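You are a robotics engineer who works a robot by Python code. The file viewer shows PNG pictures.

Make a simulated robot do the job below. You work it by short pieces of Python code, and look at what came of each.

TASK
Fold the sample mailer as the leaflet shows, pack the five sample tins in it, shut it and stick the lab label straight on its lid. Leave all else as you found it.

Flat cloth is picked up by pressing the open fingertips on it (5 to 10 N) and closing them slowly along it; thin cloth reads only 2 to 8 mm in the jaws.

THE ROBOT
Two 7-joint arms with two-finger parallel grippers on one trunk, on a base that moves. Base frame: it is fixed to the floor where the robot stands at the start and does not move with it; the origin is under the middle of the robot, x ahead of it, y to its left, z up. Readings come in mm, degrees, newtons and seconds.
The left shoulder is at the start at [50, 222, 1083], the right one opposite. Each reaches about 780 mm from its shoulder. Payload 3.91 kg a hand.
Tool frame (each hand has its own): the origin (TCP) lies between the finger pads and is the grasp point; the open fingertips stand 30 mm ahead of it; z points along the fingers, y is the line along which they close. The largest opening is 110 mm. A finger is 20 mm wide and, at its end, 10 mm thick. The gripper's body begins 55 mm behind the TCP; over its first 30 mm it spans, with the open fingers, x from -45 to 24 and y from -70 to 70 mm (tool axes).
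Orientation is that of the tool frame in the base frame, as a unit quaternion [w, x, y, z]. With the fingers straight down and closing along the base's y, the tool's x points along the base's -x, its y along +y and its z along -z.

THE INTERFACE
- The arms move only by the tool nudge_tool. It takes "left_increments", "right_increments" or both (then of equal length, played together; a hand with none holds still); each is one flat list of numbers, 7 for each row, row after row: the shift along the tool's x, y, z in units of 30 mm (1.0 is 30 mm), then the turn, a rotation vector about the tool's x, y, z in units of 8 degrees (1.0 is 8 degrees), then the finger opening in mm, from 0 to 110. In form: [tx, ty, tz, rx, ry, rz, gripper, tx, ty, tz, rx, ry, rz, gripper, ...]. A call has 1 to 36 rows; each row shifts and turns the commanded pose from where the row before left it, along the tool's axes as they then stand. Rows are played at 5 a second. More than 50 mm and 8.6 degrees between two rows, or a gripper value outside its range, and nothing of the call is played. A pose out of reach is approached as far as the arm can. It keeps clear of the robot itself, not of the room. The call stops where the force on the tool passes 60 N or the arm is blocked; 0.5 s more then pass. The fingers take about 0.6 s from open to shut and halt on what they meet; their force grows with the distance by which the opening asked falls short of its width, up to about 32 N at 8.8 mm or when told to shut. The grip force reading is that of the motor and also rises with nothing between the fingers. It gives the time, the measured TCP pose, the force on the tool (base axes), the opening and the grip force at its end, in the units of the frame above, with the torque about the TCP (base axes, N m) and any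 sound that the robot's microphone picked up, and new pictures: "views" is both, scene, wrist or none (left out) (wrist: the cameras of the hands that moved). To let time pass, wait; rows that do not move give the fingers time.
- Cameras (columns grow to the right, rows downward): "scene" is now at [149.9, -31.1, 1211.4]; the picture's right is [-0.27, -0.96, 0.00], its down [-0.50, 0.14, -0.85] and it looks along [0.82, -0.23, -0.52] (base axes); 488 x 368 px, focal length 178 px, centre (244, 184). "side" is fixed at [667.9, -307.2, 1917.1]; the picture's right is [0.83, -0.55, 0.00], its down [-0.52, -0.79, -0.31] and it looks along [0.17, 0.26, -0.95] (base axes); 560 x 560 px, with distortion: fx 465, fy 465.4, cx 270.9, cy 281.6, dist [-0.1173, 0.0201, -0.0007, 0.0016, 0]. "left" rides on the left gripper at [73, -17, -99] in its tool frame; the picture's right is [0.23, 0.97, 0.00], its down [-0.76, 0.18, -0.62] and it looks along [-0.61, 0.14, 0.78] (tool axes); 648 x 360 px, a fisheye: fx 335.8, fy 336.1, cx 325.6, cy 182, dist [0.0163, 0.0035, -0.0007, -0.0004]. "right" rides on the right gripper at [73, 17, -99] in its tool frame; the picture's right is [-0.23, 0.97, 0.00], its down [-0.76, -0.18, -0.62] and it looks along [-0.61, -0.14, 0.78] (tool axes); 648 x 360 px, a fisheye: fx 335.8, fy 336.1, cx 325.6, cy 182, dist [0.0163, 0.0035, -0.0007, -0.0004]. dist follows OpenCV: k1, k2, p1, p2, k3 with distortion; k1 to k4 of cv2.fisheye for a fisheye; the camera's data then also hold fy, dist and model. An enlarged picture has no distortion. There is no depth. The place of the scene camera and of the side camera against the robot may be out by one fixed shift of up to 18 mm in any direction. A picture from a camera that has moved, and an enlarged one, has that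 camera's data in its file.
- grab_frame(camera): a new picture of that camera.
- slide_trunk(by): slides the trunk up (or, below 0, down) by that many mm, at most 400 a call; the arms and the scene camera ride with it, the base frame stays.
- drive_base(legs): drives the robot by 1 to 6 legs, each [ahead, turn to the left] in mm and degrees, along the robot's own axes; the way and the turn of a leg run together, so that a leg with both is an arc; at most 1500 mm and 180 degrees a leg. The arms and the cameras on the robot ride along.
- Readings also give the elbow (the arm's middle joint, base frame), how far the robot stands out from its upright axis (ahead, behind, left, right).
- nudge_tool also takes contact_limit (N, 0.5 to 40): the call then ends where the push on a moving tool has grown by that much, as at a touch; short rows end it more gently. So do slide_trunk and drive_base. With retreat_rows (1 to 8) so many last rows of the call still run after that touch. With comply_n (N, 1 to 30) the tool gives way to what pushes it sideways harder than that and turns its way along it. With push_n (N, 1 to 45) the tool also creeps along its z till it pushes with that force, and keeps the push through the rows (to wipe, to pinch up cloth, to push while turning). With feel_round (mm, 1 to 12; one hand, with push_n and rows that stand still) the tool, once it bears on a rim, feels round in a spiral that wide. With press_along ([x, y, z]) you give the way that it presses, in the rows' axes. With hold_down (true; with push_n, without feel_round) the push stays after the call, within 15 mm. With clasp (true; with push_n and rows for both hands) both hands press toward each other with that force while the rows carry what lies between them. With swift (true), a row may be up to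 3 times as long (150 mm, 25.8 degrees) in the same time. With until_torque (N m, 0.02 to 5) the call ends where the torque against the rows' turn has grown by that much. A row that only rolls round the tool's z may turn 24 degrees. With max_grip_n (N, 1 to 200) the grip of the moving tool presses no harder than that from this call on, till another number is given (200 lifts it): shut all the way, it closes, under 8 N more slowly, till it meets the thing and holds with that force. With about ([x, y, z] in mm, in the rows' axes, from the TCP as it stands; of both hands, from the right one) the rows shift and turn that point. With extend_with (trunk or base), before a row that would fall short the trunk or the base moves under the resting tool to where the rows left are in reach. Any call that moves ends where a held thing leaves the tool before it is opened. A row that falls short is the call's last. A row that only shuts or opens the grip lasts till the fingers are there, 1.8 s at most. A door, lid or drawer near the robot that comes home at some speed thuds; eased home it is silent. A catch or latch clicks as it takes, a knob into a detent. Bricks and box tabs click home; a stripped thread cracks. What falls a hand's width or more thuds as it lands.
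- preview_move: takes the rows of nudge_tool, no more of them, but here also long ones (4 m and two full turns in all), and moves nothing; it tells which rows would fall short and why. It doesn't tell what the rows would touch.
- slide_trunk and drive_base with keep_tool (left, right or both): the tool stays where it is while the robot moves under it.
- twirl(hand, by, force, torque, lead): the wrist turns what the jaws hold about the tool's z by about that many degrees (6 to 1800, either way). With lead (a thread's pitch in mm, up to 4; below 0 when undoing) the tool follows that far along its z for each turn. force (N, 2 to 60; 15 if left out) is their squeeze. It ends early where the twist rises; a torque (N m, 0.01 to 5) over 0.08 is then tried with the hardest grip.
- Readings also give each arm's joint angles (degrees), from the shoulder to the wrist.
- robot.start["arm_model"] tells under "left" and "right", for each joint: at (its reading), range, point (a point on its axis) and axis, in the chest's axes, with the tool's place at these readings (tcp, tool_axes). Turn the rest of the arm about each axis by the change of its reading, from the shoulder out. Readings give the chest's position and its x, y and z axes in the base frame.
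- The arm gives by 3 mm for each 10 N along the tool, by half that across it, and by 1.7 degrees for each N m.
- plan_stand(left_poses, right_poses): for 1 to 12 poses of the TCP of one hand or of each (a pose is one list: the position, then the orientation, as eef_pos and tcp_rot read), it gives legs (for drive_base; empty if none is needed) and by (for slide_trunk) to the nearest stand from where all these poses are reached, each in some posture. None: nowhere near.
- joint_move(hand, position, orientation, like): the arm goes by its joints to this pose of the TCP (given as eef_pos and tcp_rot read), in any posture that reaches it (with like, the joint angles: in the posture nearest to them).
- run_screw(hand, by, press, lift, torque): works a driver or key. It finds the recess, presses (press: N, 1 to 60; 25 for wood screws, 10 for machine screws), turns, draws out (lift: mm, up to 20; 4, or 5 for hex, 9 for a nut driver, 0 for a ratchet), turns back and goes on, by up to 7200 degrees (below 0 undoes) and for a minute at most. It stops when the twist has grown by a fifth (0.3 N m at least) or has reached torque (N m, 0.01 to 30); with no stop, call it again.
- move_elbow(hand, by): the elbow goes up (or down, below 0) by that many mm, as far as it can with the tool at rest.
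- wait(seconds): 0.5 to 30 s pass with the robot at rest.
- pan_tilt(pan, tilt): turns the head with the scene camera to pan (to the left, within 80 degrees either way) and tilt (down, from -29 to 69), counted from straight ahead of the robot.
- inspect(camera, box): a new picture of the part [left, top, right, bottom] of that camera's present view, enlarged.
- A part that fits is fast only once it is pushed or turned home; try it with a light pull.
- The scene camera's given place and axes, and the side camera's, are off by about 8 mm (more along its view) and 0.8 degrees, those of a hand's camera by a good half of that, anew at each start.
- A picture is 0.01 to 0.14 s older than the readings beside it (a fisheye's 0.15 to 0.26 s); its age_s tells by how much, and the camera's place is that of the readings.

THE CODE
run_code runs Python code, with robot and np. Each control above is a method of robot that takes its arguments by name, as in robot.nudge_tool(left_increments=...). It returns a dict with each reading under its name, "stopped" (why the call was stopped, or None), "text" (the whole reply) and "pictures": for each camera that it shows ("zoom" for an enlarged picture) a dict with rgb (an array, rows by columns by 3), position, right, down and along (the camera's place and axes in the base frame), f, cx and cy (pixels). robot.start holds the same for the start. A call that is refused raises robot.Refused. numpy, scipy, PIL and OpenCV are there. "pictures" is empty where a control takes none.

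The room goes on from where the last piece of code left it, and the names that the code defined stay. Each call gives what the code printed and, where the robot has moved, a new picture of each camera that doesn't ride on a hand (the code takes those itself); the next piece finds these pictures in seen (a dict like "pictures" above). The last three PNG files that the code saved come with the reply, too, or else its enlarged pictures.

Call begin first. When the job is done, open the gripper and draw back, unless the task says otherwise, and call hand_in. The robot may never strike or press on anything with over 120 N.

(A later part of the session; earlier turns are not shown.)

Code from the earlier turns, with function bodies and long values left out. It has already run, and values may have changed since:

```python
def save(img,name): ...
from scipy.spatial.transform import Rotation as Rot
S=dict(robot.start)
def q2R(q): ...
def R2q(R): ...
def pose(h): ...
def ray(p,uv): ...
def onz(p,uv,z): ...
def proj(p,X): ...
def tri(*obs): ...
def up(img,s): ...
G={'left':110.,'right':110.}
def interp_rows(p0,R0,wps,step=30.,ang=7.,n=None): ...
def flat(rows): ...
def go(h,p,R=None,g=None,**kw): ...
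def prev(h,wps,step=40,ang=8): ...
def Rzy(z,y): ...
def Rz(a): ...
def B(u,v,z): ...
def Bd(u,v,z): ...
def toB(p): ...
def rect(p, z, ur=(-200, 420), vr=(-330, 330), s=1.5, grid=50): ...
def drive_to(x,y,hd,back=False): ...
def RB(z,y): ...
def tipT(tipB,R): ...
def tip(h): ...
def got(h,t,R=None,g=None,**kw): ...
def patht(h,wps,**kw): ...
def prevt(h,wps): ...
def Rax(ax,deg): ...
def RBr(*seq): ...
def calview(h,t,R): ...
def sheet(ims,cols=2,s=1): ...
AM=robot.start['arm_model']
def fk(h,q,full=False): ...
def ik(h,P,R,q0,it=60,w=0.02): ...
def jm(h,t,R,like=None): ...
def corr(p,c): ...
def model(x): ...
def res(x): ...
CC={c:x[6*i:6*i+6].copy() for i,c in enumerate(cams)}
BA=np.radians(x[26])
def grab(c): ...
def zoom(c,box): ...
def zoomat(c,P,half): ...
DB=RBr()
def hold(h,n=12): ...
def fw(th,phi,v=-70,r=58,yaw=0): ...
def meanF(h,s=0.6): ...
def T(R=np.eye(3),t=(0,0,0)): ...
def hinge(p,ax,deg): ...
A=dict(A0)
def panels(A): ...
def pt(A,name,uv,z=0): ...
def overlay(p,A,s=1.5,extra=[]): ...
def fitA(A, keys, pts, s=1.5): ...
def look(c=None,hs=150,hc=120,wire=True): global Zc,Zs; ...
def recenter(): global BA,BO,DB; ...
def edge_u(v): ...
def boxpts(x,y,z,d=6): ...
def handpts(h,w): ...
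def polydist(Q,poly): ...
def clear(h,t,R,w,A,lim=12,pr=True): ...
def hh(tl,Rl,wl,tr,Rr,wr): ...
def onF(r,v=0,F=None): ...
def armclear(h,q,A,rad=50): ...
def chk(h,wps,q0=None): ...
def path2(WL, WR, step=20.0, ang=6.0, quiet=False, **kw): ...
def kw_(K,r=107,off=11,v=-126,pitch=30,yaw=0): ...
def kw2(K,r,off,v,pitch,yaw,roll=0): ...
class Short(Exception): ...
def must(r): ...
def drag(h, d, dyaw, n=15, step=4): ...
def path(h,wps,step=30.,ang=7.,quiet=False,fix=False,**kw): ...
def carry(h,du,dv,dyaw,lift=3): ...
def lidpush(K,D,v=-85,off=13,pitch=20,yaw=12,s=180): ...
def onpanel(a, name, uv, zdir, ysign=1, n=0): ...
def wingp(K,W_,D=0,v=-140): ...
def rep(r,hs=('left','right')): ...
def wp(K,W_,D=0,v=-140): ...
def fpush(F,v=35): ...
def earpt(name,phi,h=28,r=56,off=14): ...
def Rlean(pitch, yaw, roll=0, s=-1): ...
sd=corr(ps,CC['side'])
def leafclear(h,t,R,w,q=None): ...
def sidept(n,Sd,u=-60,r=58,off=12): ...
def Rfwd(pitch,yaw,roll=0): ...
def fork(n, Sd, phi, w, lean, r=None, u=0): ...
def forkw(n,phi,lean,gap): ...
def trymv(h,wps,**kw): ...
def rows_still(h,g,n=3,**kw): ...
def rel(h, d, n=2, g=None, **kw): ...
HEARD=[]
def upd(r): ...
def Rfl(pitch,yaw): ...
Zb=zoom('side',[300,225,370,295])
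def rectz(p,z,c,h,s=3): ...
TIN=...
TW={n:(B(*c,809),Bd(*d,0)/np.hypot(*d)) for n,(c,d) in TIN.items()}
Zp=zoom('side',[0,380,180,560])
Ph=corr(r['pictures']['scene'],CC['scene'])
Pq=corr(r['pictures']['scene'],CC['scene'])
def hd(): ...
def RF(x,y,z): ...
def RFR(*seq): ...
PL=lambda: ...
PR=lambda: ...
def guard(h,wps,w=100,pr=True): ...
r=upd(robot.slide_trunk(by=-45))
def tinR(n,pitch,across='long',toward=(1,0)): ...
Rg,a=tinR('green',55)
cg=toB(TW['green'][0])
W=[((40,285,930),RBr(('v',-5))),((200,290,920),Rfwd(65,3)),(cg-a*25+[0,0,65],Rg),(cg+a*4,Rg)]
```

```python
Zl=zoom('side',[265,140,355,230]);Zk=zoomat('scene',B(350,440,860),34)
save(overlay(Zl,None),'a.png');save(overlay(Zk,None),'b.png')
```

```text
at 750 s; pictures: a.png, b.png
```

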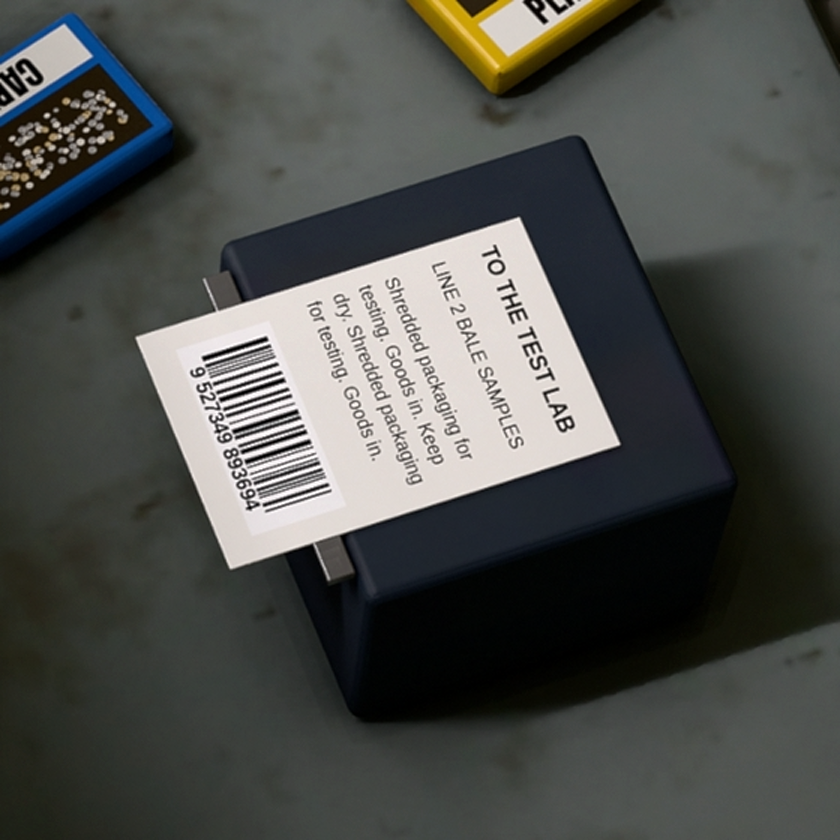

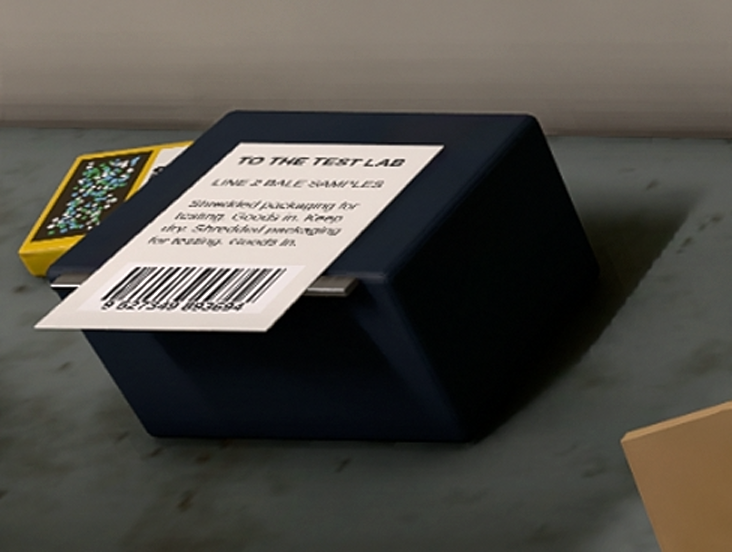

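```python
def tri2(*o,s=1.5):
    X,e=tri(*[(p,(np.array(uv)+.5)/s-.5) for p,uv in o]);return X,e
LAB={}
for n,a_,b_ in(('fl',(135,337),(34,327)),('fr',(231,569),(269,331)),('br',(621,444),(445,146)),('bl',(520,217),(239,142)),('dfr',(372,602),(390,275)),('dbr',(737,487),(537,115)),('dbl',(582,135),(230,111)),('plate_r',(329,581),(345,294))):
    X,e=tri2((Zl,a_),(Zk,b_));LAB[n]=X;print(n,toB(X),e)
must(patht('left',[(*w,100) for w in W[:3]],fix=True))
Pl=grab('left');save(overlay(Pl,None,extra=[(*(cg[:2]+s1*38*np.array([-a[1],a[0]])+s2*26*a[:2]),818) for s1 in(1,-1) for s2 in(1,-1)]),'c.png')
```

```text
fl [298.02 516.   875.88] [1.1, 1.1]
fr [300.05 439.23 875.07] [0.6, 0.6]
br [415.04 441.09 875.69] [0.7, 0.7]
bl [413.15 517.68 876.67] [1.3, 1.3]
dfr [333.46 417.54 874.66] [0.5, 0.5]
dbr [441.05 419.17 874.34] [0.8, 0.8]
dbl [440.07 539.01 873.82] [1.5, 1.5]
plate_r [324.74 428.64 872.66] [0.9, 0.9]
 left tip=[335.6 275.4 874.5] z=[ 0.57  0.07 -0.82] y=[-0.13  0.99 -0.01] F=[-0.4  0.3 -0.4] w=99.9 g=0.2 J=[73, 35, -77, 65, 55, -59, 40] elb=[ -56.  367. 1073.]
at 754 s; pictures: scene, side, c.png
```

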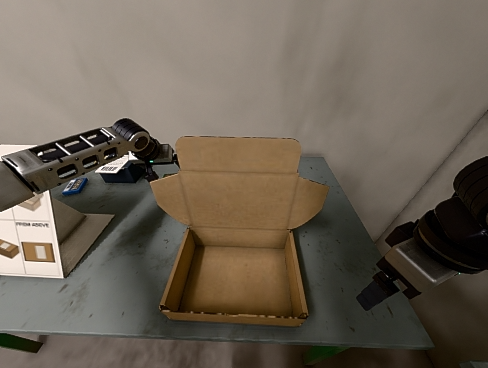

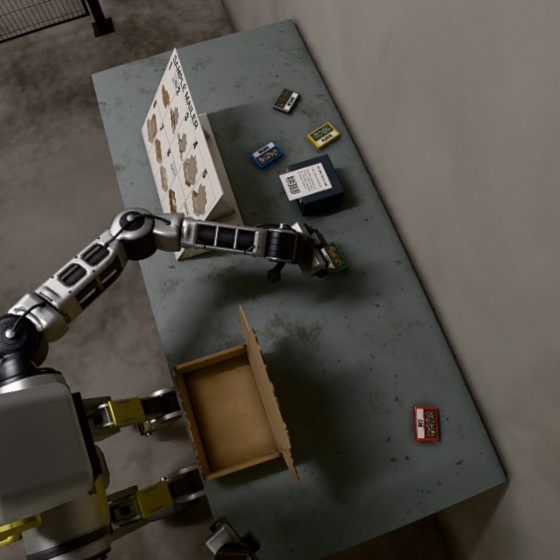

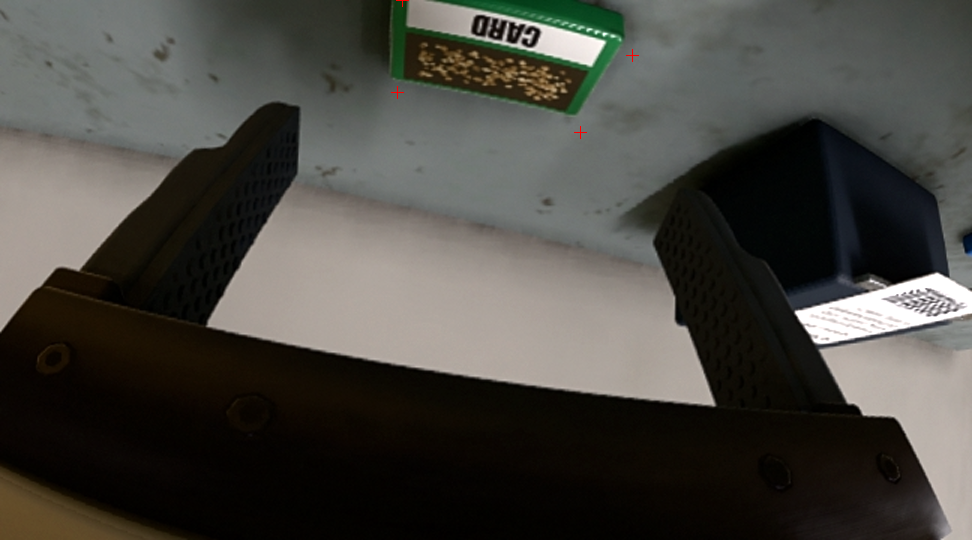

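```python
for c,uv in(((381.7,320.3),(572,114)),((330.3,314),(622,37)),((391.7,243.7),(391,78))):
    X,e=tri((Zb,proj(Zb,B(*c,818))[0]),(Pl,np.array(uv)/1.5));print(c,toB(X),e)
```

```text
(381.7, 320.3) [384.62 320.12 808.77] [3.3, 3.3]
(330.3, 314) [332.93 314.11 808.83] [3.0, 3.0]
(391.7, 243.7) [392.3  242.71 812.67] [2.5, 2.5]
at 754 s; pictures: none, as the robot has not moved
```

```python
def pick(h,c,R,a,w=100,over=2,grip=18):
    t=np.array([c[0],c[1],0])+a*over;zb=(Rz(BA).T@R)[:,2];low=10*np.sqrt(max(0,1-zb[2]**2))
    must(patht(h,[(t+[0,0,832+low],R,w)],quiet=True,fix=True))
    patht(h,[(t+[0,0,794+low],R,w)],step=3,contact_limit=3,quiet=True)
    print('table z',tip(h)[2]-low)
    rel(h,(0,0,2.5));G[h]=0
    r=upd(robot.nudge_tool(**{h+'_increments':[0,0,0,0,0,0,0]*6},max_grip_n=grip));rep(r,(h,))
    return tip(h)
tg_=pick('left',cg,Rg,a)
r=rel('left',(0,0,40),n=4);rep(r,('left',));print(meanF('left'))
Pl=grab('left');save(overlay(Pl,None),'c.png')
```

```text
left tip=[364.4 278.5 806.4] z=[ 0.57  0.07 -0.82] y=[-0.13  0.99  0.  ] F=[ 0.1 -0.2  1.5] w=99.9 g=0.1 J=[69, 24, -77, 43, 57, -48, 31] elb=[ -35.  317. 1051.]
  STOP: stopped in row 13 (left hand): the force on the tool changed by as much as was asked; the commanded pose now lies on the row's lin
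table z 800.6483888479049
 left tip=[365.  279.6 808.4] z=[ 0.57  0.08 -0.82] y=[-0.13  0.99  0.01] F=[-0.1  0.2 -1.5] w=77.2 g=15.8 J=[69, 25, -77, 44, 56, -48, 32] elb=[ -36.  318. 1047.]
 left tip=[363.6 280.  850.4] z=[ 0.57  0.08 -0.82] y=[-0.13  0.99  0.01] F=[-0.2  0.1 -0.5] w=77.2 g=15.5 J=[72, 28, -76, 50, 56, -53, 33] elb=[ -39.  335. 1065.]
[ 0.    0.02 -0.42]
at 763 s; pictures: scene, side, c.png
```

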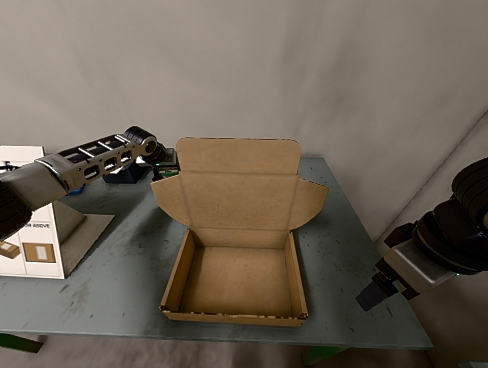

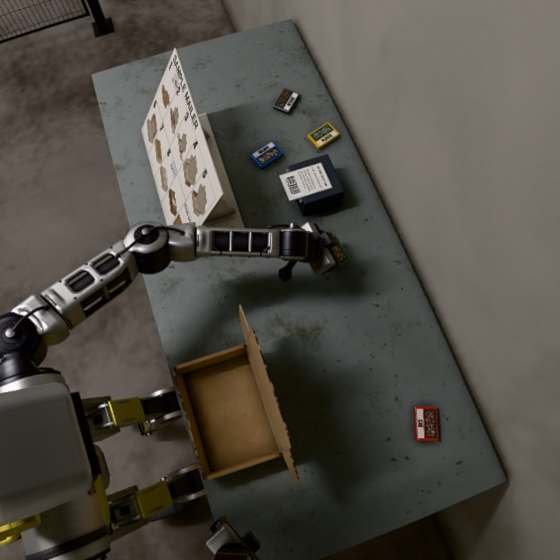

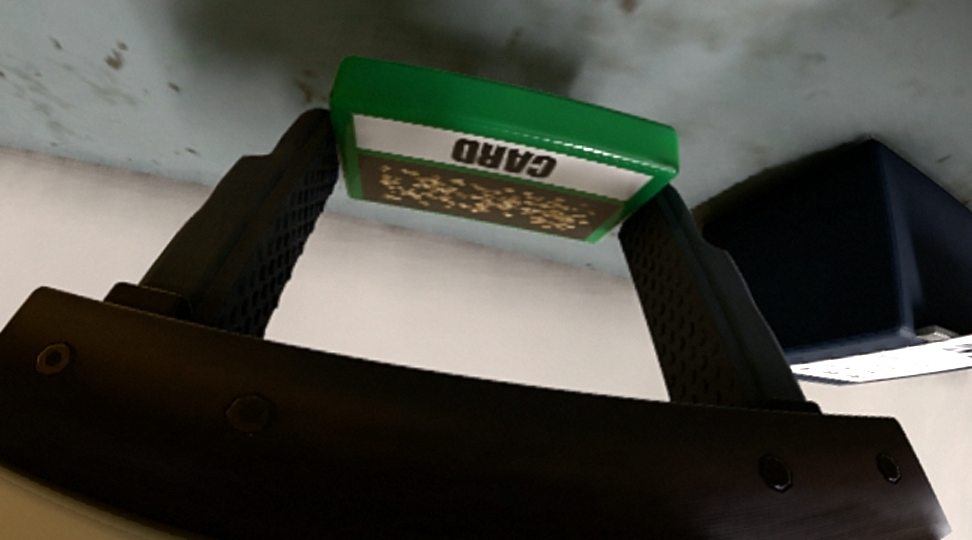

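```python
Rs=Rfwd(55,0)
W=[((330,285,880),Rg),((200,288,880),Rs),((50,275,860),Rs),((40,275,815),Rs)]
guard('left',W,78)
must(patht('left',[(*w,0) for w in W],fix=True))
def setdown(h,zt,wopen,up=45,lim=3):
    t=tip(h);patht(h,[((t[0],t[1],zt-6),None,0)],step=2,contact_limit=lim,quiet=True)
    rows_still(h,wopen,4);t=tip(h)
    must(patht(h,[(t+[0,0,up],None,wopen)],step=12,quiet=True));return t
ts=setdown('left',808,100)
must(patht('left',[((ts[0]-25,ts[1],880),DB,100)],quiet=True,fix=True))
Pl=grab('left');save(overlay(Pl,None,extra=[(ts[0]-4+s2*26,ts[1]+s1*39,817) for s1 in(1,-1) for s2 in(1,-1)]),'c.png')
```

```text
[330 285 880] [ 73  37 -76  67  55 -60  39] e 0 elb [ -63.  376. 1074.]
   [200 288 880] [ 67  61 -76 105  52 -61  48] e 0 elb [-158.  459. 1083.]
   [ 50 275 860] [ 56  81 -80 137  36 -60  67] e 0 elb [-252.  493. 1108.]
   [ 40 275 815] [ 50  79 -85 134  25 -56  73] e 0 elb [-249.  491. 1095.]
   margins [ 97  56  62   7 109  54  99] min elbow z 1068 max elbow u -51 leaflet 37 forearm-lid 63
 left tip=[ 40.1 277.2 814.7] z=[ 0.57  0.   -0.82] y=[0.01 1.   0.  ] F=[-0.2  0.4 -0.6] w=77.2 g=16.0 J=[49, 80, -83, 134, 25, -56, 72] elb=[-254.  491. 1095.]
 left tip=[ 39.8 276.7 808.7] z=[ 0.57 -0.   -0.82] y=[0. 1. 0.] F=[-0.   0.1  1. ] w=77.2 g=15.4 J=[48, 79, -83, 133, 24, -55, 72] elb=[-250.  488. 1095.]
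  STOP: stopped in row 7 (left hand): the force on the tool changed by as much as was asked; the commanded pose now lies on the row's line
 left tip=[ 40.8 277.8 809. ] z=[ 0.57 -0.   -0.82] y=[0. 1. 0.] F=[-0.5  0.1 -0.1] w=100.2 g=0.0 J=[48, 79, -83, 133, 24, -55, 72] elb=[-249.  490. 1093.]
at 773 s; pictures: scene, side, c.png
```

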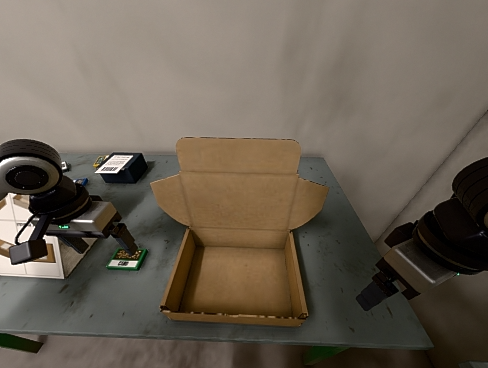

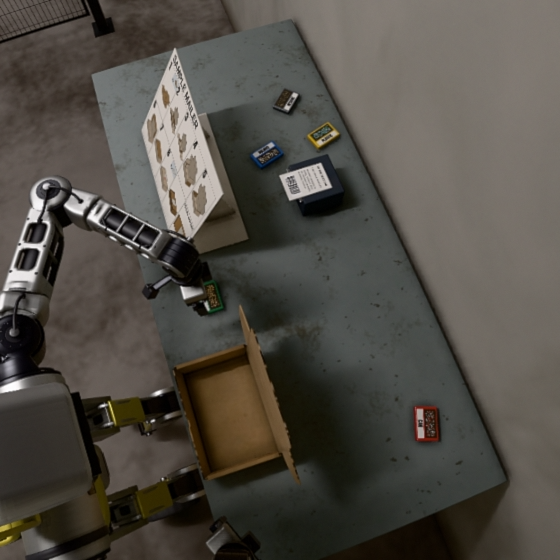

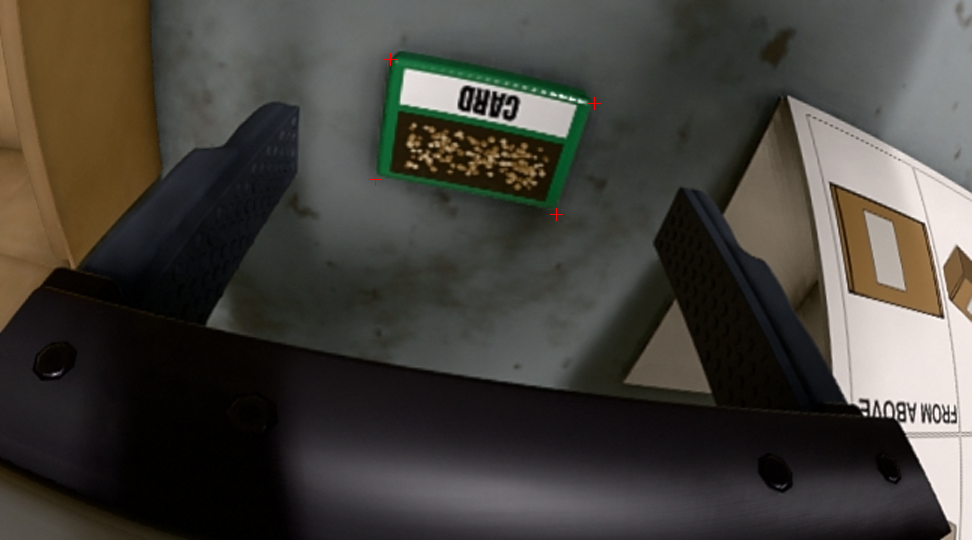

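```python
import inspect as _ins
print(S.keys() if isinstance(S,dict) else type(S))
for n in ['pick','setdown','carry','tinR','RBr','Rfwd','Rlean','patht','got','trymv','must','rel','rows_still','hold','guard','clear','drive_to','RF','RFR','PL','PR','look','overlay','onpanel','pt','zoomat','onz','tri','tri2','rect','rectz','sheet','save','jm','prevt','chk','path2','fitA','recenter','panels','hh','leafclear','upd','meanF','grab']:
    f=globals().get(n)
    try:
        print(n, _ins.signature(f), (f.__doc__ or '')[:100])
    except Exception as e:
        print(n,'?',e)
print(A)
print(tip('left'),tip('right'))
```

```text
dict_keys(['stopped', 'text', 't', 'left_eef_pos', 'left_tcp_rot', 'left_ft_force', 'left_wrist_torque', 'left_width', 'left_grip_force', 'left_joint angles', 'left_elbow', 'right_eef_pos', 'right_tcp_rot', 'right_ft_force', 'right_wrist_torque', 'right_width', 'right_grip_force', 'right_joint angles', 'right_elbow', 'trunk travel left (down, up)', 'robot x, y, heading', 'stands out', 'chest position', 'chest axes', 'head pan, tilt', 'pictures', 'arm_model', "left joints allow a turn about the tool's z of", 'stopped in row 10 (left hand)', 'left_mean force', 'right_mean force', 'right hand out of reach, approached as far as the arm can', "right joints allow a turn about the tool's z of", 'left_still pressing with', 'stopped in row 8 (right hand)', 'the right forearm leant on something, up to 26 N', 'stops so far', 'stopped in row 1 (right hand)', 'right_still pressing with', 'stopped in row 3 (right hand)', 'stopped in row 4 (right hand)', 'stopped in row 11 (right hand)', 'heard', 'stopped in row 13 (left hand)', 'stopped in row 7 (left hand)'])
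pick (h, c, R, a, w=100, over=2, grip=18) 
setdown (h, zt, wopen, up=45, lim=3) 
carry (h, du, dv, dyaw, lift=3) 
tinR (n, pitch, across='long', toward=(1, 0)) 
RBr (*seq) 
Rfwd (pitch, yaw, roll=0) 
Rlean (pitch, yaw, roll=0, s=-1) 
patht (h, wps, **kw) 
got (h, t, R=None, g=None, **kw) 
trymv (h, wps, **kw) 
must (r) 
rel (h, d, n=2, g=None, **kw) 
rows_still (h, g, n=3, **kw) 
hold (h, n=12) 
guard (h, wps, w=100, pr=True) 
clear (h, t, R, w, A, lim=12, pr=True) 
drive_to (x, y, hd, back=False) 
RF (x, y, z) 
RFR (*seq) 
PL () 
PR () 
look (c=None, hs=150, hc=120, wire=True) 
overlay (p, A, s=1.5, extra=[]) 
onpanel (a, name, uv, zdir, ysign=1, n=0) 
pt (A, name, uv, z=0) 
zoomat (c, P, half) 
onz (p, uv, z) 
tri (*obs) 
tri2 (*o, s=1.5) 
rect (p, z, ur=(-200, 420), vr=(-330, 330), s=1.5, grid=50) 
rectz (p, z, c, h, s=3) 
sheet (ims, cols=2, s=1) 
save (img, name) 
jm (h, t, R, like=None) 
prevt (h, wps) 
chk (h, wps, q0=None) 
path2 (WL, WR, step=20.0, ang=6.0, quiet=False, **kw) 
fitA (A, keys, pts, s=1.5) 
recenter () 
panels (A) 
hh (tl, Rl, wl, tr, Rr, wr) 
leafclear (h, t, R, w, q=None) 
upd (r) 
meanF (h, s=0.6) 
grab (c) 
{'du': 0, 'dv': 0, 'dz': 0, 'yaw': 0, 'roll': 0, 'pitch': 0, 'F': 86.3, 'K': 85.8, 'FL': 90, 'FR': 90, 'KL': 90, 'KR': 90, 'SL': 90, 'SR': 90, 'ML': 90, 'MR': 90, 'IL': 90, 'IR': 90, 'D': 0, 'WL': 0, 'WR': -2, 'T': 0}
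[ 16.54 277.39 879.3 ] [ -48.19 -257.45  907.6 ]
at 773 s; pictures: none, as the robot has not moved
```

```python
look()
p=grab('left'); save(p['rgb'],'c.png')
```

```text
at 773 s; pictures: a.png, b.png, c.png
```

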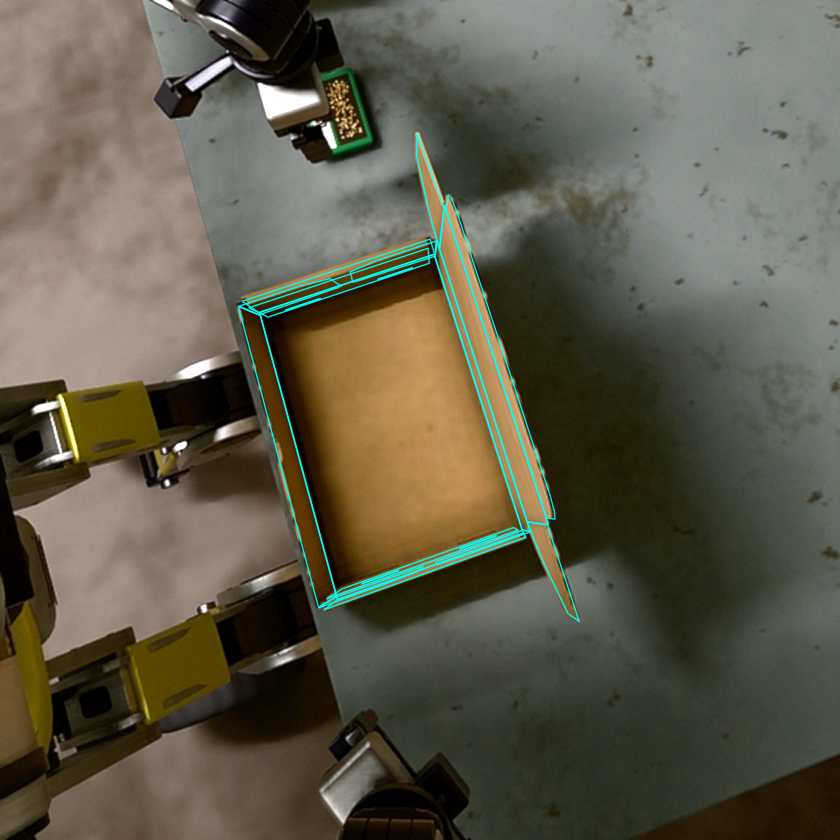

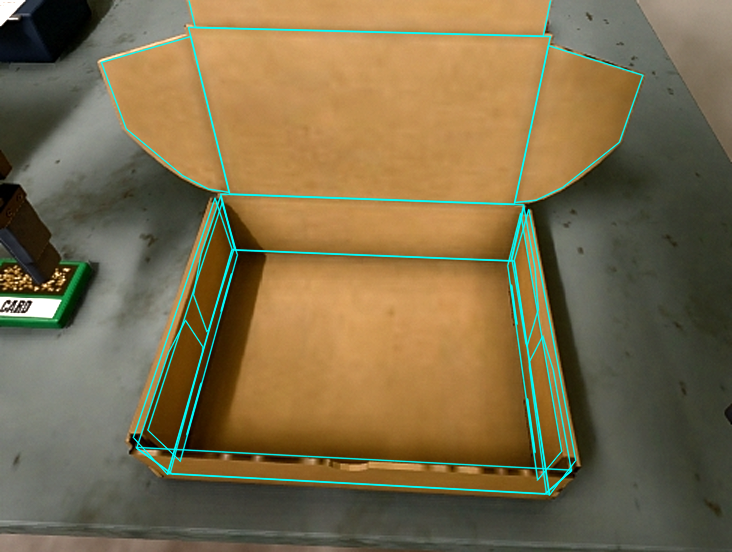

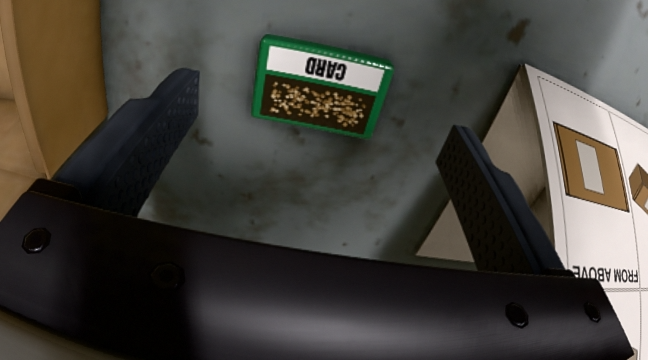

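```python
save(rectz(p,817,(36,277),70,4),'a.png')
clear('left',(-34,47,805),DB,90,A,lim=25)
clear('left',(36,68,805),DB,64,A,lim=25)
clear('left',(36,277,803),DB,100,A,lim=25)
guard('left',[((36,277,830),DB),((36,277,803),DB),((10,277,930),DB),((-34,200,930),DB),((-34,47,930),DB),((-34,47,805),DB)])
```

```text
   clear left [-34  47 805] [('fing', 'table', 5), ('fing', 'base', 2), ('fing', 'FL', 16), ('fing', 'SL', 18), ('fing', 'IL', 11), ('body', 'FL', 16), ('body', 'KL', 23), ('body', 'SL', 14), ('body', 'IL', 11)]
   clear left [ 36  68 805] [('fing', 'table', 5), ('fing', 'base', 2), ('fing', 'KL', 8), ('fing', 'SL', 11), ('fing', 'IL', 3), ('body', 'K', 14), ('body', 'D', 6), ('body', 'T', 22), ('body', 'KL', 14), ('body', 'SL', 11), ('body', 'IL', 11), ('body', 'WL', 6)]
   clear left [ 36 277 803] [('fing', 'table', 3)]
   [ 36 277 830] [ 61  65 -74 114  75 -85  45] e 0 elb [-180.  466. 1079.]
   [ 36 277 803] [ 59  64 -76 112  72 -82  45] e 0 elb [-179.  463. 1071.]
   [ 10 277 930] [ 71  71 -67 123  88 -98  48] e 0 elb [-194.  477. 1112.]
   [-34 200 930] [  72   62  -68  135   88 -100   69] e 0 elb [-154.  458. 1101.]
   [-34  47 930] [  76   27  -75  126   85 -104   94] e 0 elb [ -32.  327. 1081.]
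   [-34  47 805] [ 63  29 -88 121  64 -92  89] e 0 elb [ -58.  335. 1021.]
   margins [94 50 59  9 76 11 78] min elbow z 1021 max elbow u -32 leaflet 55 forearm-lid 63
at 773 s; pictures: a.png
```

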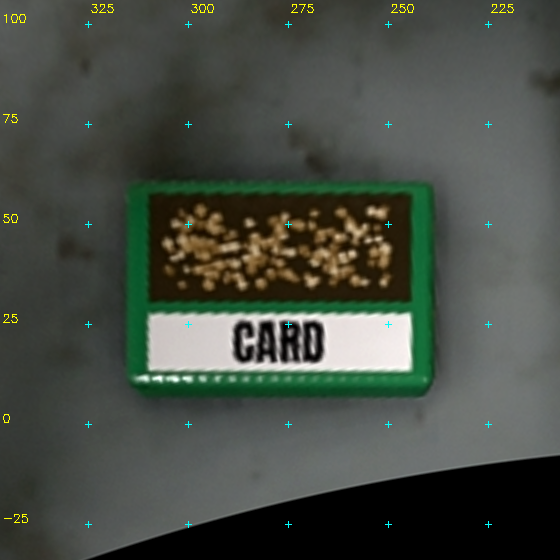

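```python
t=pick('left',(35.5,277),DB,np.array([1.,0,0]),w=100,over=0,grip=15)
print(t)
must(patht('left',[((30,277,870),DB,0),((10,277,925),DB,0)],step=15,quiet=True))
print(S['left_width'])
p=grab('left'); save(p['rgb'],'c.png')
```

```text
left tip=[ 37.9 275.  800.5] z=[ 0.  0. -1.] y=[-0.  1.  0.] F=[-0.4 -0.2  0.1] w=100.2 g=0.2 J=[59, 64, -77, 112, 72, -81, 45] elb=[-177.  462. 1070.]
  STOP: stopped in row 13 (left hand): the force on the tool changed by as much as was asked; the commanded pose now lies on the row's lin
table z 800.5000599576699
 left tip=[ 37.2 274.3 801.5] z=[-0.01 -0.   -1.  ] y=[ 0.  1. -0.] F=[ 1.  -0.2  0. ] w=77.5 g=15.7 J=[59, 64, -77, 112, 72, -82, 45] elb=[-175.  460. 1073.]
[ 37.16 274.26 801.5 ]
77.5
at 784 s; pictures: scene, side, c.png
```

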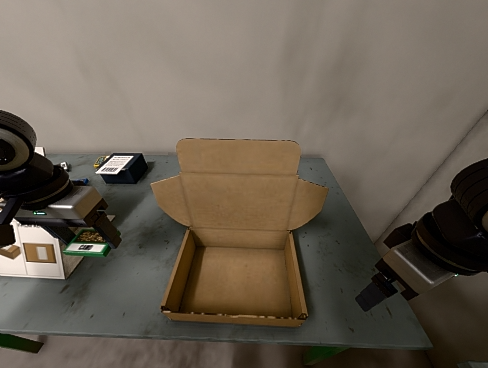

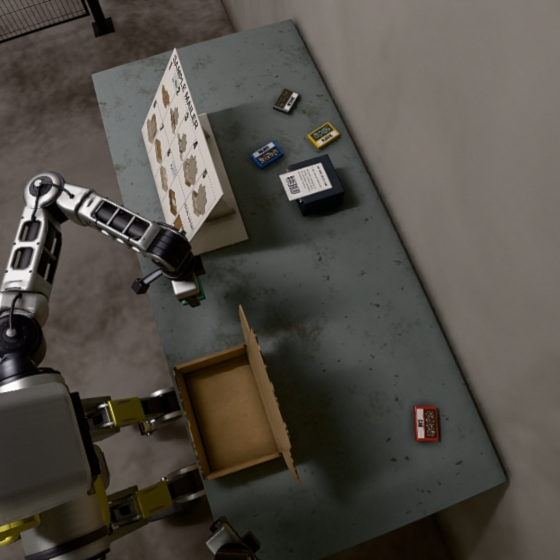

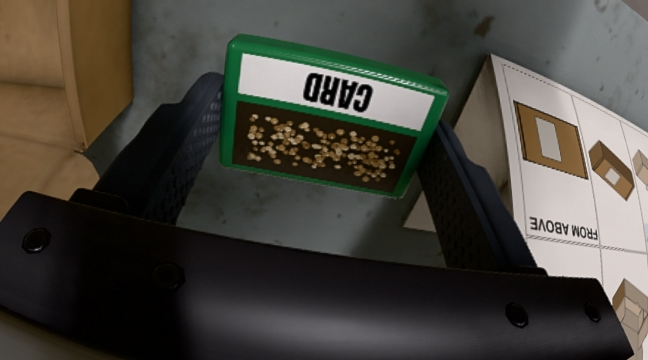

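```python
must(patht('left',[((-10,200,925),DB,0),((-28,46,925),DB,0)],step=22,quiet=True,fix=True))
must(patht('left',[((-28,46,825),DB,0)],step=12,quiet=True,fix=True))
print(tip('left'))
t=tip('left');r=patht('left',[((-28,46,798),DB,0)],step=2,contact_limit=3,quiet=True)
print(tip('left'))
rows_still('left',88,4)
rel('left',(0,0,100),6)
print(tip('left'))
p=grab('left'); save(p['rgb'],'c.png');look()
```

```text
[-25.57  46.25 823.8 ]
 left tip=[-28.1  45.9 804.4] z=[-0.01  0.   -1.  ] y=[-0.  1.  0.] F=[-0.6  0.2  0. ] w=77.5 g=16.2 J=[69, 28, -94, 119, 67, -87, 90] elb=[ -46.  335. 1046.]
  STOP: stopped in row 12 (left hand): the force on the tool changed by as much as was asked; the commanded pose now lies on the row's lin
[-28.09  45.88 804.4 ]
 left tip=[-28.1  45.9 804.4] z=[-0.01  0.   -1.  ] y=[0. 1. 0.] F=[-0.3 -0.3  0. ] w=88.6 g=0.1 J=[69, 28, -94, 119, 67, -87, 90] elb=[ -46.  335. 1046.]
[-28.19  45.12 904.2 ]
at 795 s; pictures: scene, side, c.png, a.png, b.png
```

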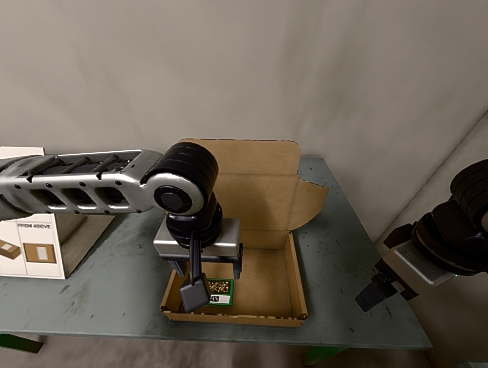

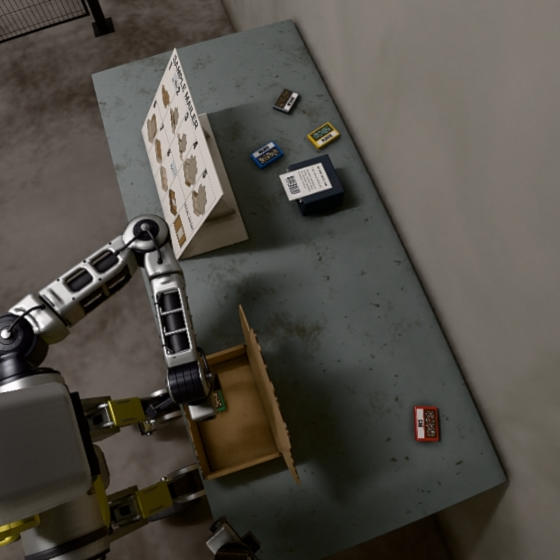

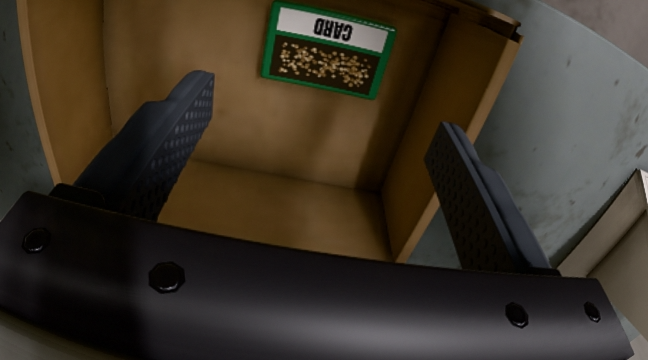

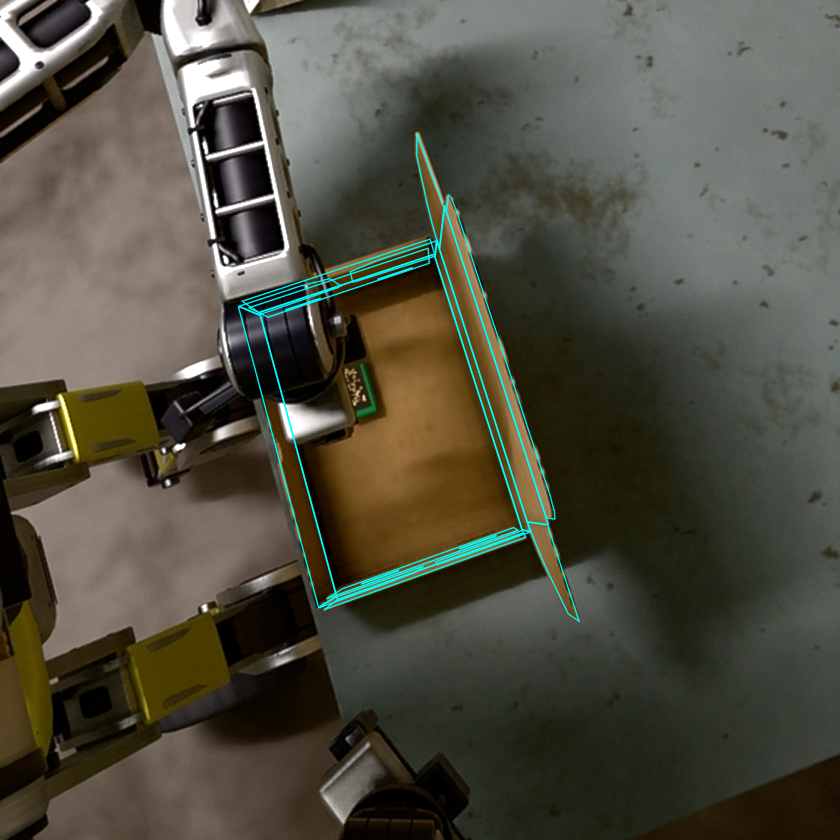

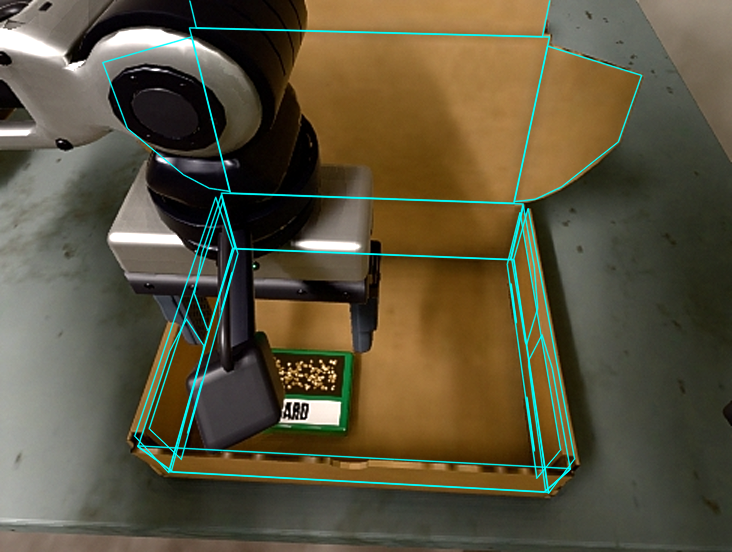

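```python
print(S['chest position'],S['trunk travel left (down, up)'],S['right_joint angles'],S['right_elbow'],S['stands out'])
print([np.round(toB(x)) for x in ik('right',*pose('right'),np.array(S['right_joint angles'],float))[3]])
for pitch in (35,40,45,50):
    R,a=tinR('red',pitch)
    c=toB(np.array(TW['red'][0]))
    print(pitch,c,a)
    guard('right',[((60,-230,900),Rfwd(60,0)),((250,-200,880),R),((c[0],c[1],850),R),((c[0],c[1],808),R)])
```

```text
[284.0, -155.5, 1144.5] [-387.0, 96.0] [71.6, 75.1, -75.0, 142.9, 85.1, -91.9, 47.2] [316.2, -678.0, 1121.2] [378.0, 293.0, 401.0, 565.0]
[array([-275., -181., 1144.]), array([-271., -246., 1144.]), array([-245., -331., 1140.]), array([-163., -523., 1128.]), array([-114., -443., 1127.]), array([ -48., -259., 1129.]), array([ -48., -258., 1074.])]
35 [ 424.3 -174.4  809. ] [ 0.93 -0.36  0.  ]
   [  60 -230  900] [ 66  67 -79 142  46 -84  78] e 0 elb [-135. -506. 1093.]
   [ 250 -200  880] [ 64  37 -84 103  13 -87  94] e 0 elb [ -38. -397. 1037.]
   [ 424. -174.  850.] [ 70   6 -82  36  18 -53  79] e 0 elb [  10. -245. 1046.]
   [ 424. -174.  808.] [ 67  -1 -83  20  17 -44  81] e 0 elb [   2. -208. 1032.]
   margins [99 22 63  1 85 26 78] min elbow z 1032 max elbow u 10 leaflet 466 forearm-lid -47
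40 [ 424.3 -174.4  809. ] [ 0.93 -0.36  0.  ]
   [  60 -230  900] [ 66  67 -79 142  46 -84  78] e 0 elb [-135. -506. 1093.]
   [ 250 -200  880] [ 66  37 -83 102  20 -87  91] e 0 elb [ -35. -398. 1044.]
   [ 424. -174.  850.] [ 72   5 -81  31  26 -53  72] e 0 elb [  13. -236. 1054.]
   [ 424. -174.  808.] [ 70  -6 -80   9  27 -40  69] e 0 elb [   2. -181. 1045.]
   margins [98 17 64  1 85 26 81] min elbow z 1044 max elbow u 13 leaflet 469 forearm-lid -49
45 [ 424.3 -174.4  809. ] [ 0.93 -0.36  0.  ]
   [  60 -230  900] [ 66  67 -79 142  46 -84  78] e 0 elb [-135. -506. 1093.]
   [ 250 -200  880] [ 67  37 -81 101  26 -86  88] e 0 elb [ -33. -398. 1051.]
   [ 424. -174.  850.] [ 74   2 -79  24  34 -52  63] e 0 elb [  15. -220. 1065.]
   [ 424. -174.  808.] [ 72  -9 -79   3  36 -39  58] e 13 elb [   2. -166. 1056.]
   margins [96 14 66  1 85 26 84] min elbow z 1050 max elbow u 15 leaflet 474 forearm-lid -47
50 [ 424.3 -174.4  809. ] [ 0.93 -0.36  0.  ]
   [  60 -230  900] [ 66  67 -79 142  46 -84  78] e 0 elb [-135. -506. 1093.]
   [ 250 -200  880] [ 69  37 -80  99  33 -86  86] e 0 elb [ -30. -397. 1057.]
   [ 424. -174.  850.] [ 77  -7 -76   5  43 -48  50] e 3 elb [  12. -177. 1083.]
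   [ 424. -174.  808.] [ 73  -8 -80   3  44 -44  53] e 15 elb [   6. -173. 1061.]
   margins [93 15 67  1 85 26 86] min elbow z 1057 max elbow u 16 leaflet 479 forearm-lid -37
at 795 s; pictures: none, as the robot has not moved
```

```python
must(patht('left',[((0,123,905),DB,45)],step=20,quiet=True,fix=True))
must(patht('left',[((0,123,858),DB,45)],step=6,quiet=True,contact_limit=4))
G['left']=0
r=upd(robot.nudge_tool(left_increments=[0,0,0,0,0,0,0]*6,max_grip_n=20));rep(r,('left',))
t0=tip('left')
r=patht('left',[(t0+[5,140,1],DB,0)],step=10,fix=True)
t1=tip('left');print(t1-t0)
A.update(du=(t1-t0)[0],dv=(t1-t0)[1])
look()
```

```text
SOUND: heard: click, click
 left tip=[ -1.6 121.2 860.7] z=[-0. -0. -1.] y=[ 0.  1. -0.] F=[-0.8  0.2  0.2] w=8.8 g=21.3 J=[74, 44, -86, 125, 77, -91, 78] elb=[ -82.  399. 1083.]
  TXT: ['heard: click, click']
 left tip=[  2.8 259.2 861.9] z=[ 0.  0. -1.] y=[-0.01  1.    0.  ] F=[ 0.3 -0.  -1. ] w=8.8 g=20.9 J=[74, 69, -84, 124, 79, -85, 53] elb=[-190.  478. 1108.]
[  4.39 137.98   1.2 ]
at 806 s; pictures: scene, side, a.png, b.png
```

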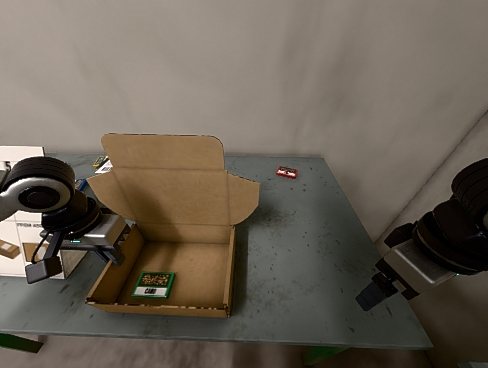

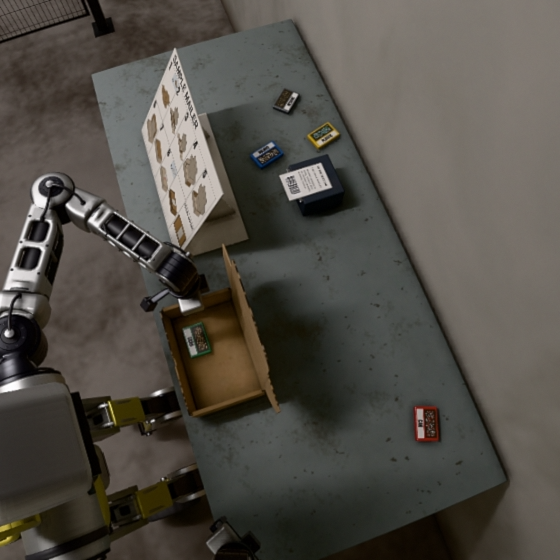

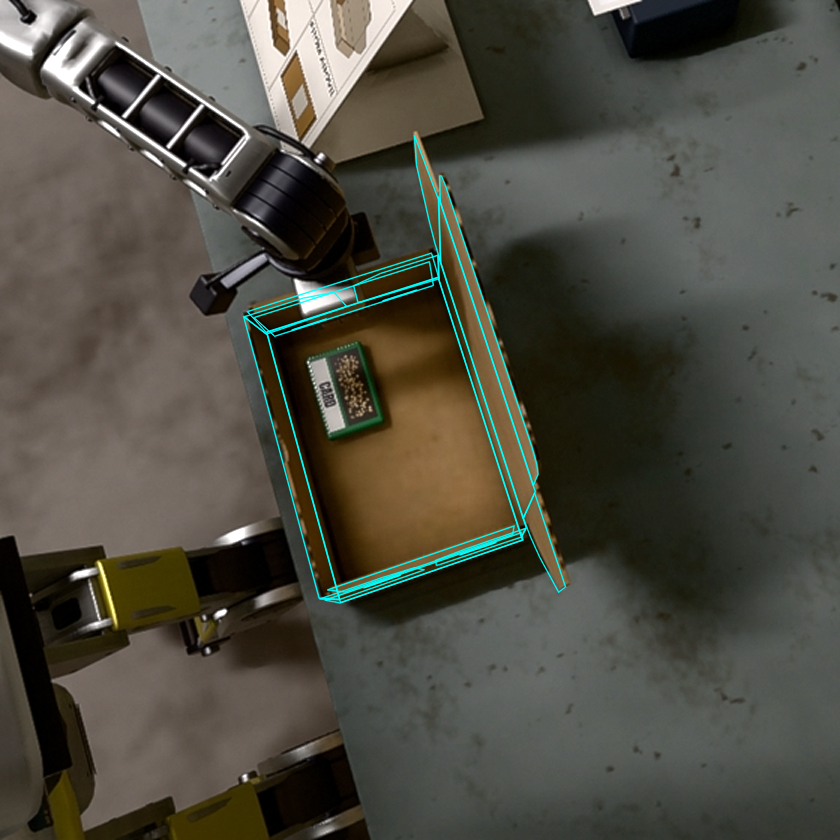

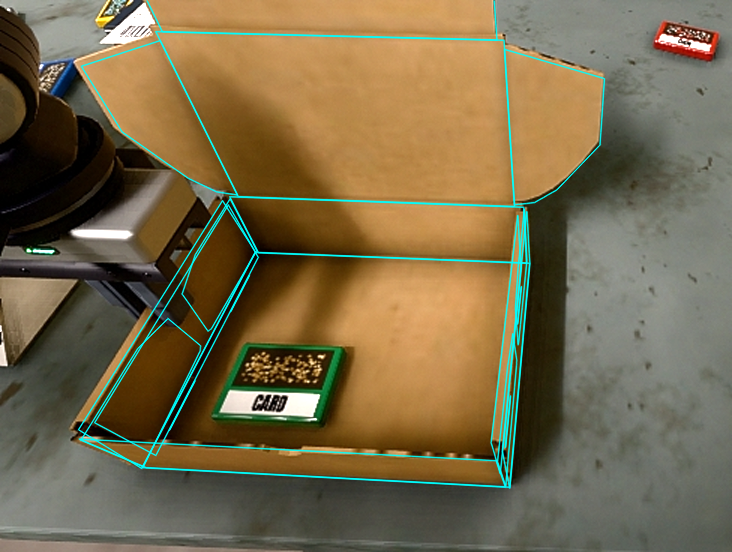

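```python
print(HEARD[-8:])
rows_still('left',40,4)
rel('left',(0,0,50),4)
must(patht('left',[((-20,215,960),DB,40)],step=20,quiet=True))
p=grab('left'); save(p['rgb'],'c.png')
Zs=zoomat('side',B(0,250,840),110);Zc=zoomat('scene',B(0,250,840),100)
save(overlay(Zs,None),'a.png');save(overlay(Zc,None),'b.png')
```

```text
['heard: click, click', 'heard: click, click']
 left tip=[  3.  259.1 861.9] z=[ 0.01  0.   -1.  ] y=[-0.01  1.    0.  ] F=[-1.1 -0.5 -0.8] w=39.8 g=0.2 J=[74, 69, -84, 124, 79, -85, 53] elb=[-190.  478. 1108.]
at 809 s; pictures: scene, side, c.png, a.png, b.png
```

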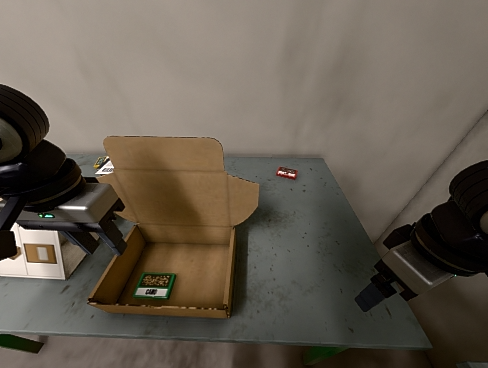

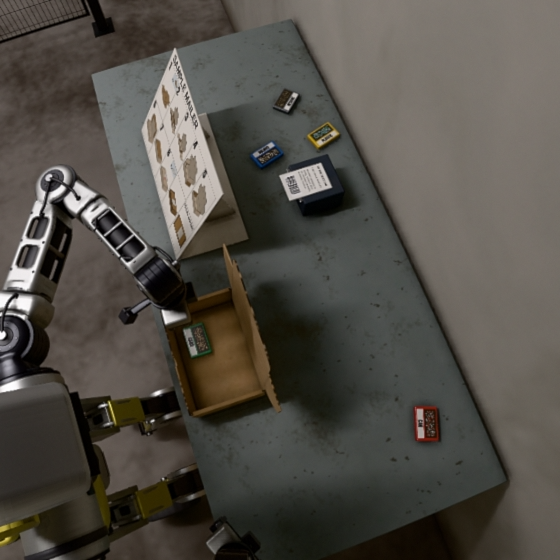

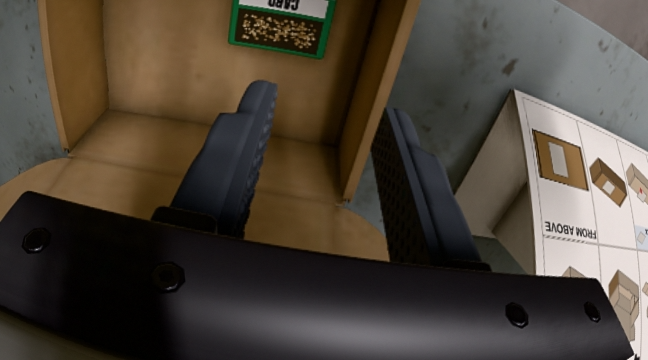

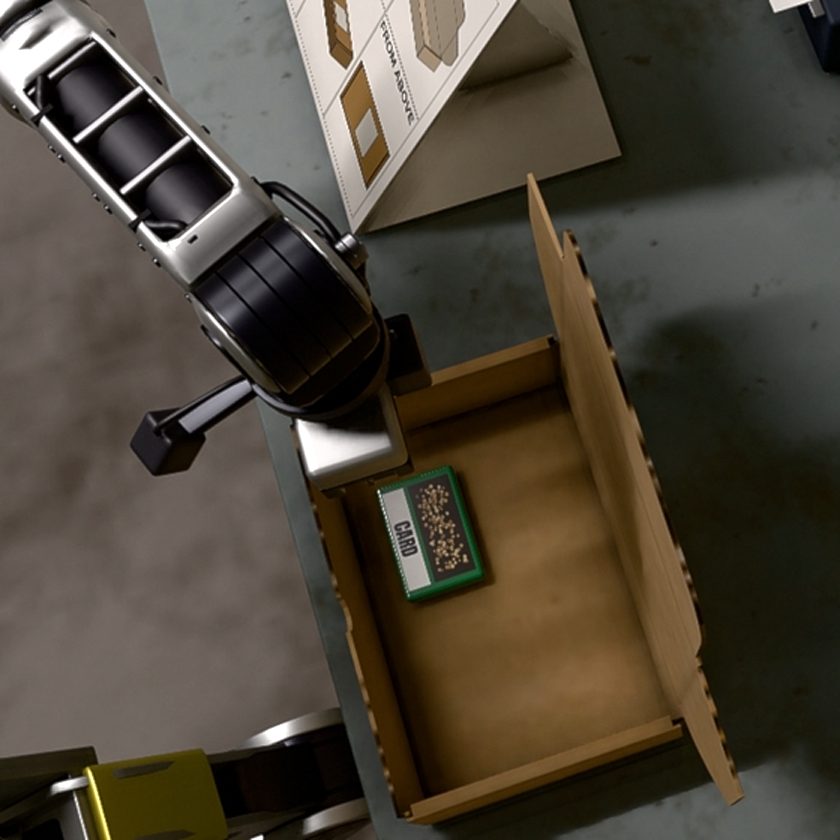

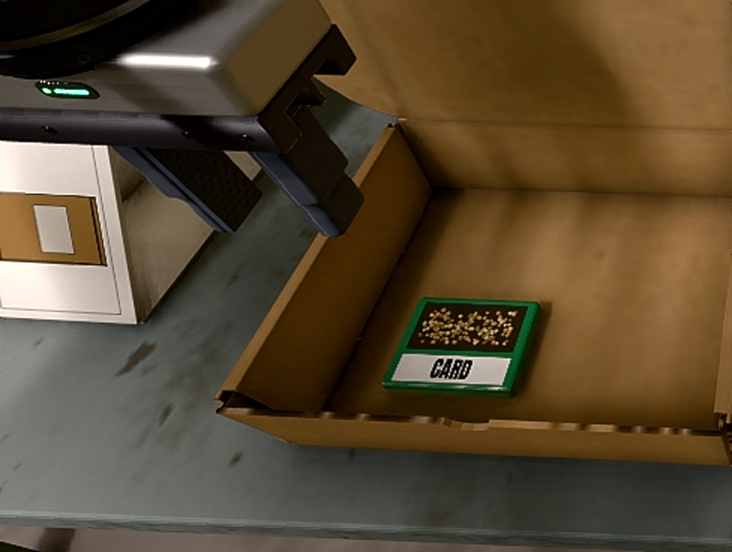

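```python
must(patht('left',[((-20,215,1000),DB,40)],step=20,quiet=True))
R,a=tinR('red',45);c=toB(np.array(TW['red'][0]))
guard('right',[((70,-235,900),Rfwd(70,0)),((200,-215,900),Rfwd(50,-15)),((330,-150,900),R)])
must(patht('right',[((70,-235,900),Rfwd(70,0),100),((200,-215,900),Rfwd(50,-15),100),((330,-150,900),R,100)],step=22,quiet=False))
```

```text
[  70 -235  900] [ 69  65 -76 133  61 -85  70] e 0 elb [-122. -499. 1100.]
   [ 200 -215  900] [ 69  47 -80 114  35 -86  85] e 0 elb [ -59. -440. 1071.]
   [ 330 -150  900] [ 73  21 -81  75  30 -79  81] e 0 elb [   6. -321. 1068.]
   margins [97 44 66  3 83 25 87] min elbow z 1066 max elbow u 6 leaflet 436 forearm-lid 51
 right tip=[ 329.9 -151.6  900.4] z=[ 0.66 -0.25 -0.71] y=[ 0.36  0.93 -0.  ] F=[-0.2 -0.7  0.5] w=99.6 g=0.1 J=[74, 22, -80, 76, 30, -80, 81] elb=[   4. -322. 1063.]
at 814 s; pictures: scene, side
```

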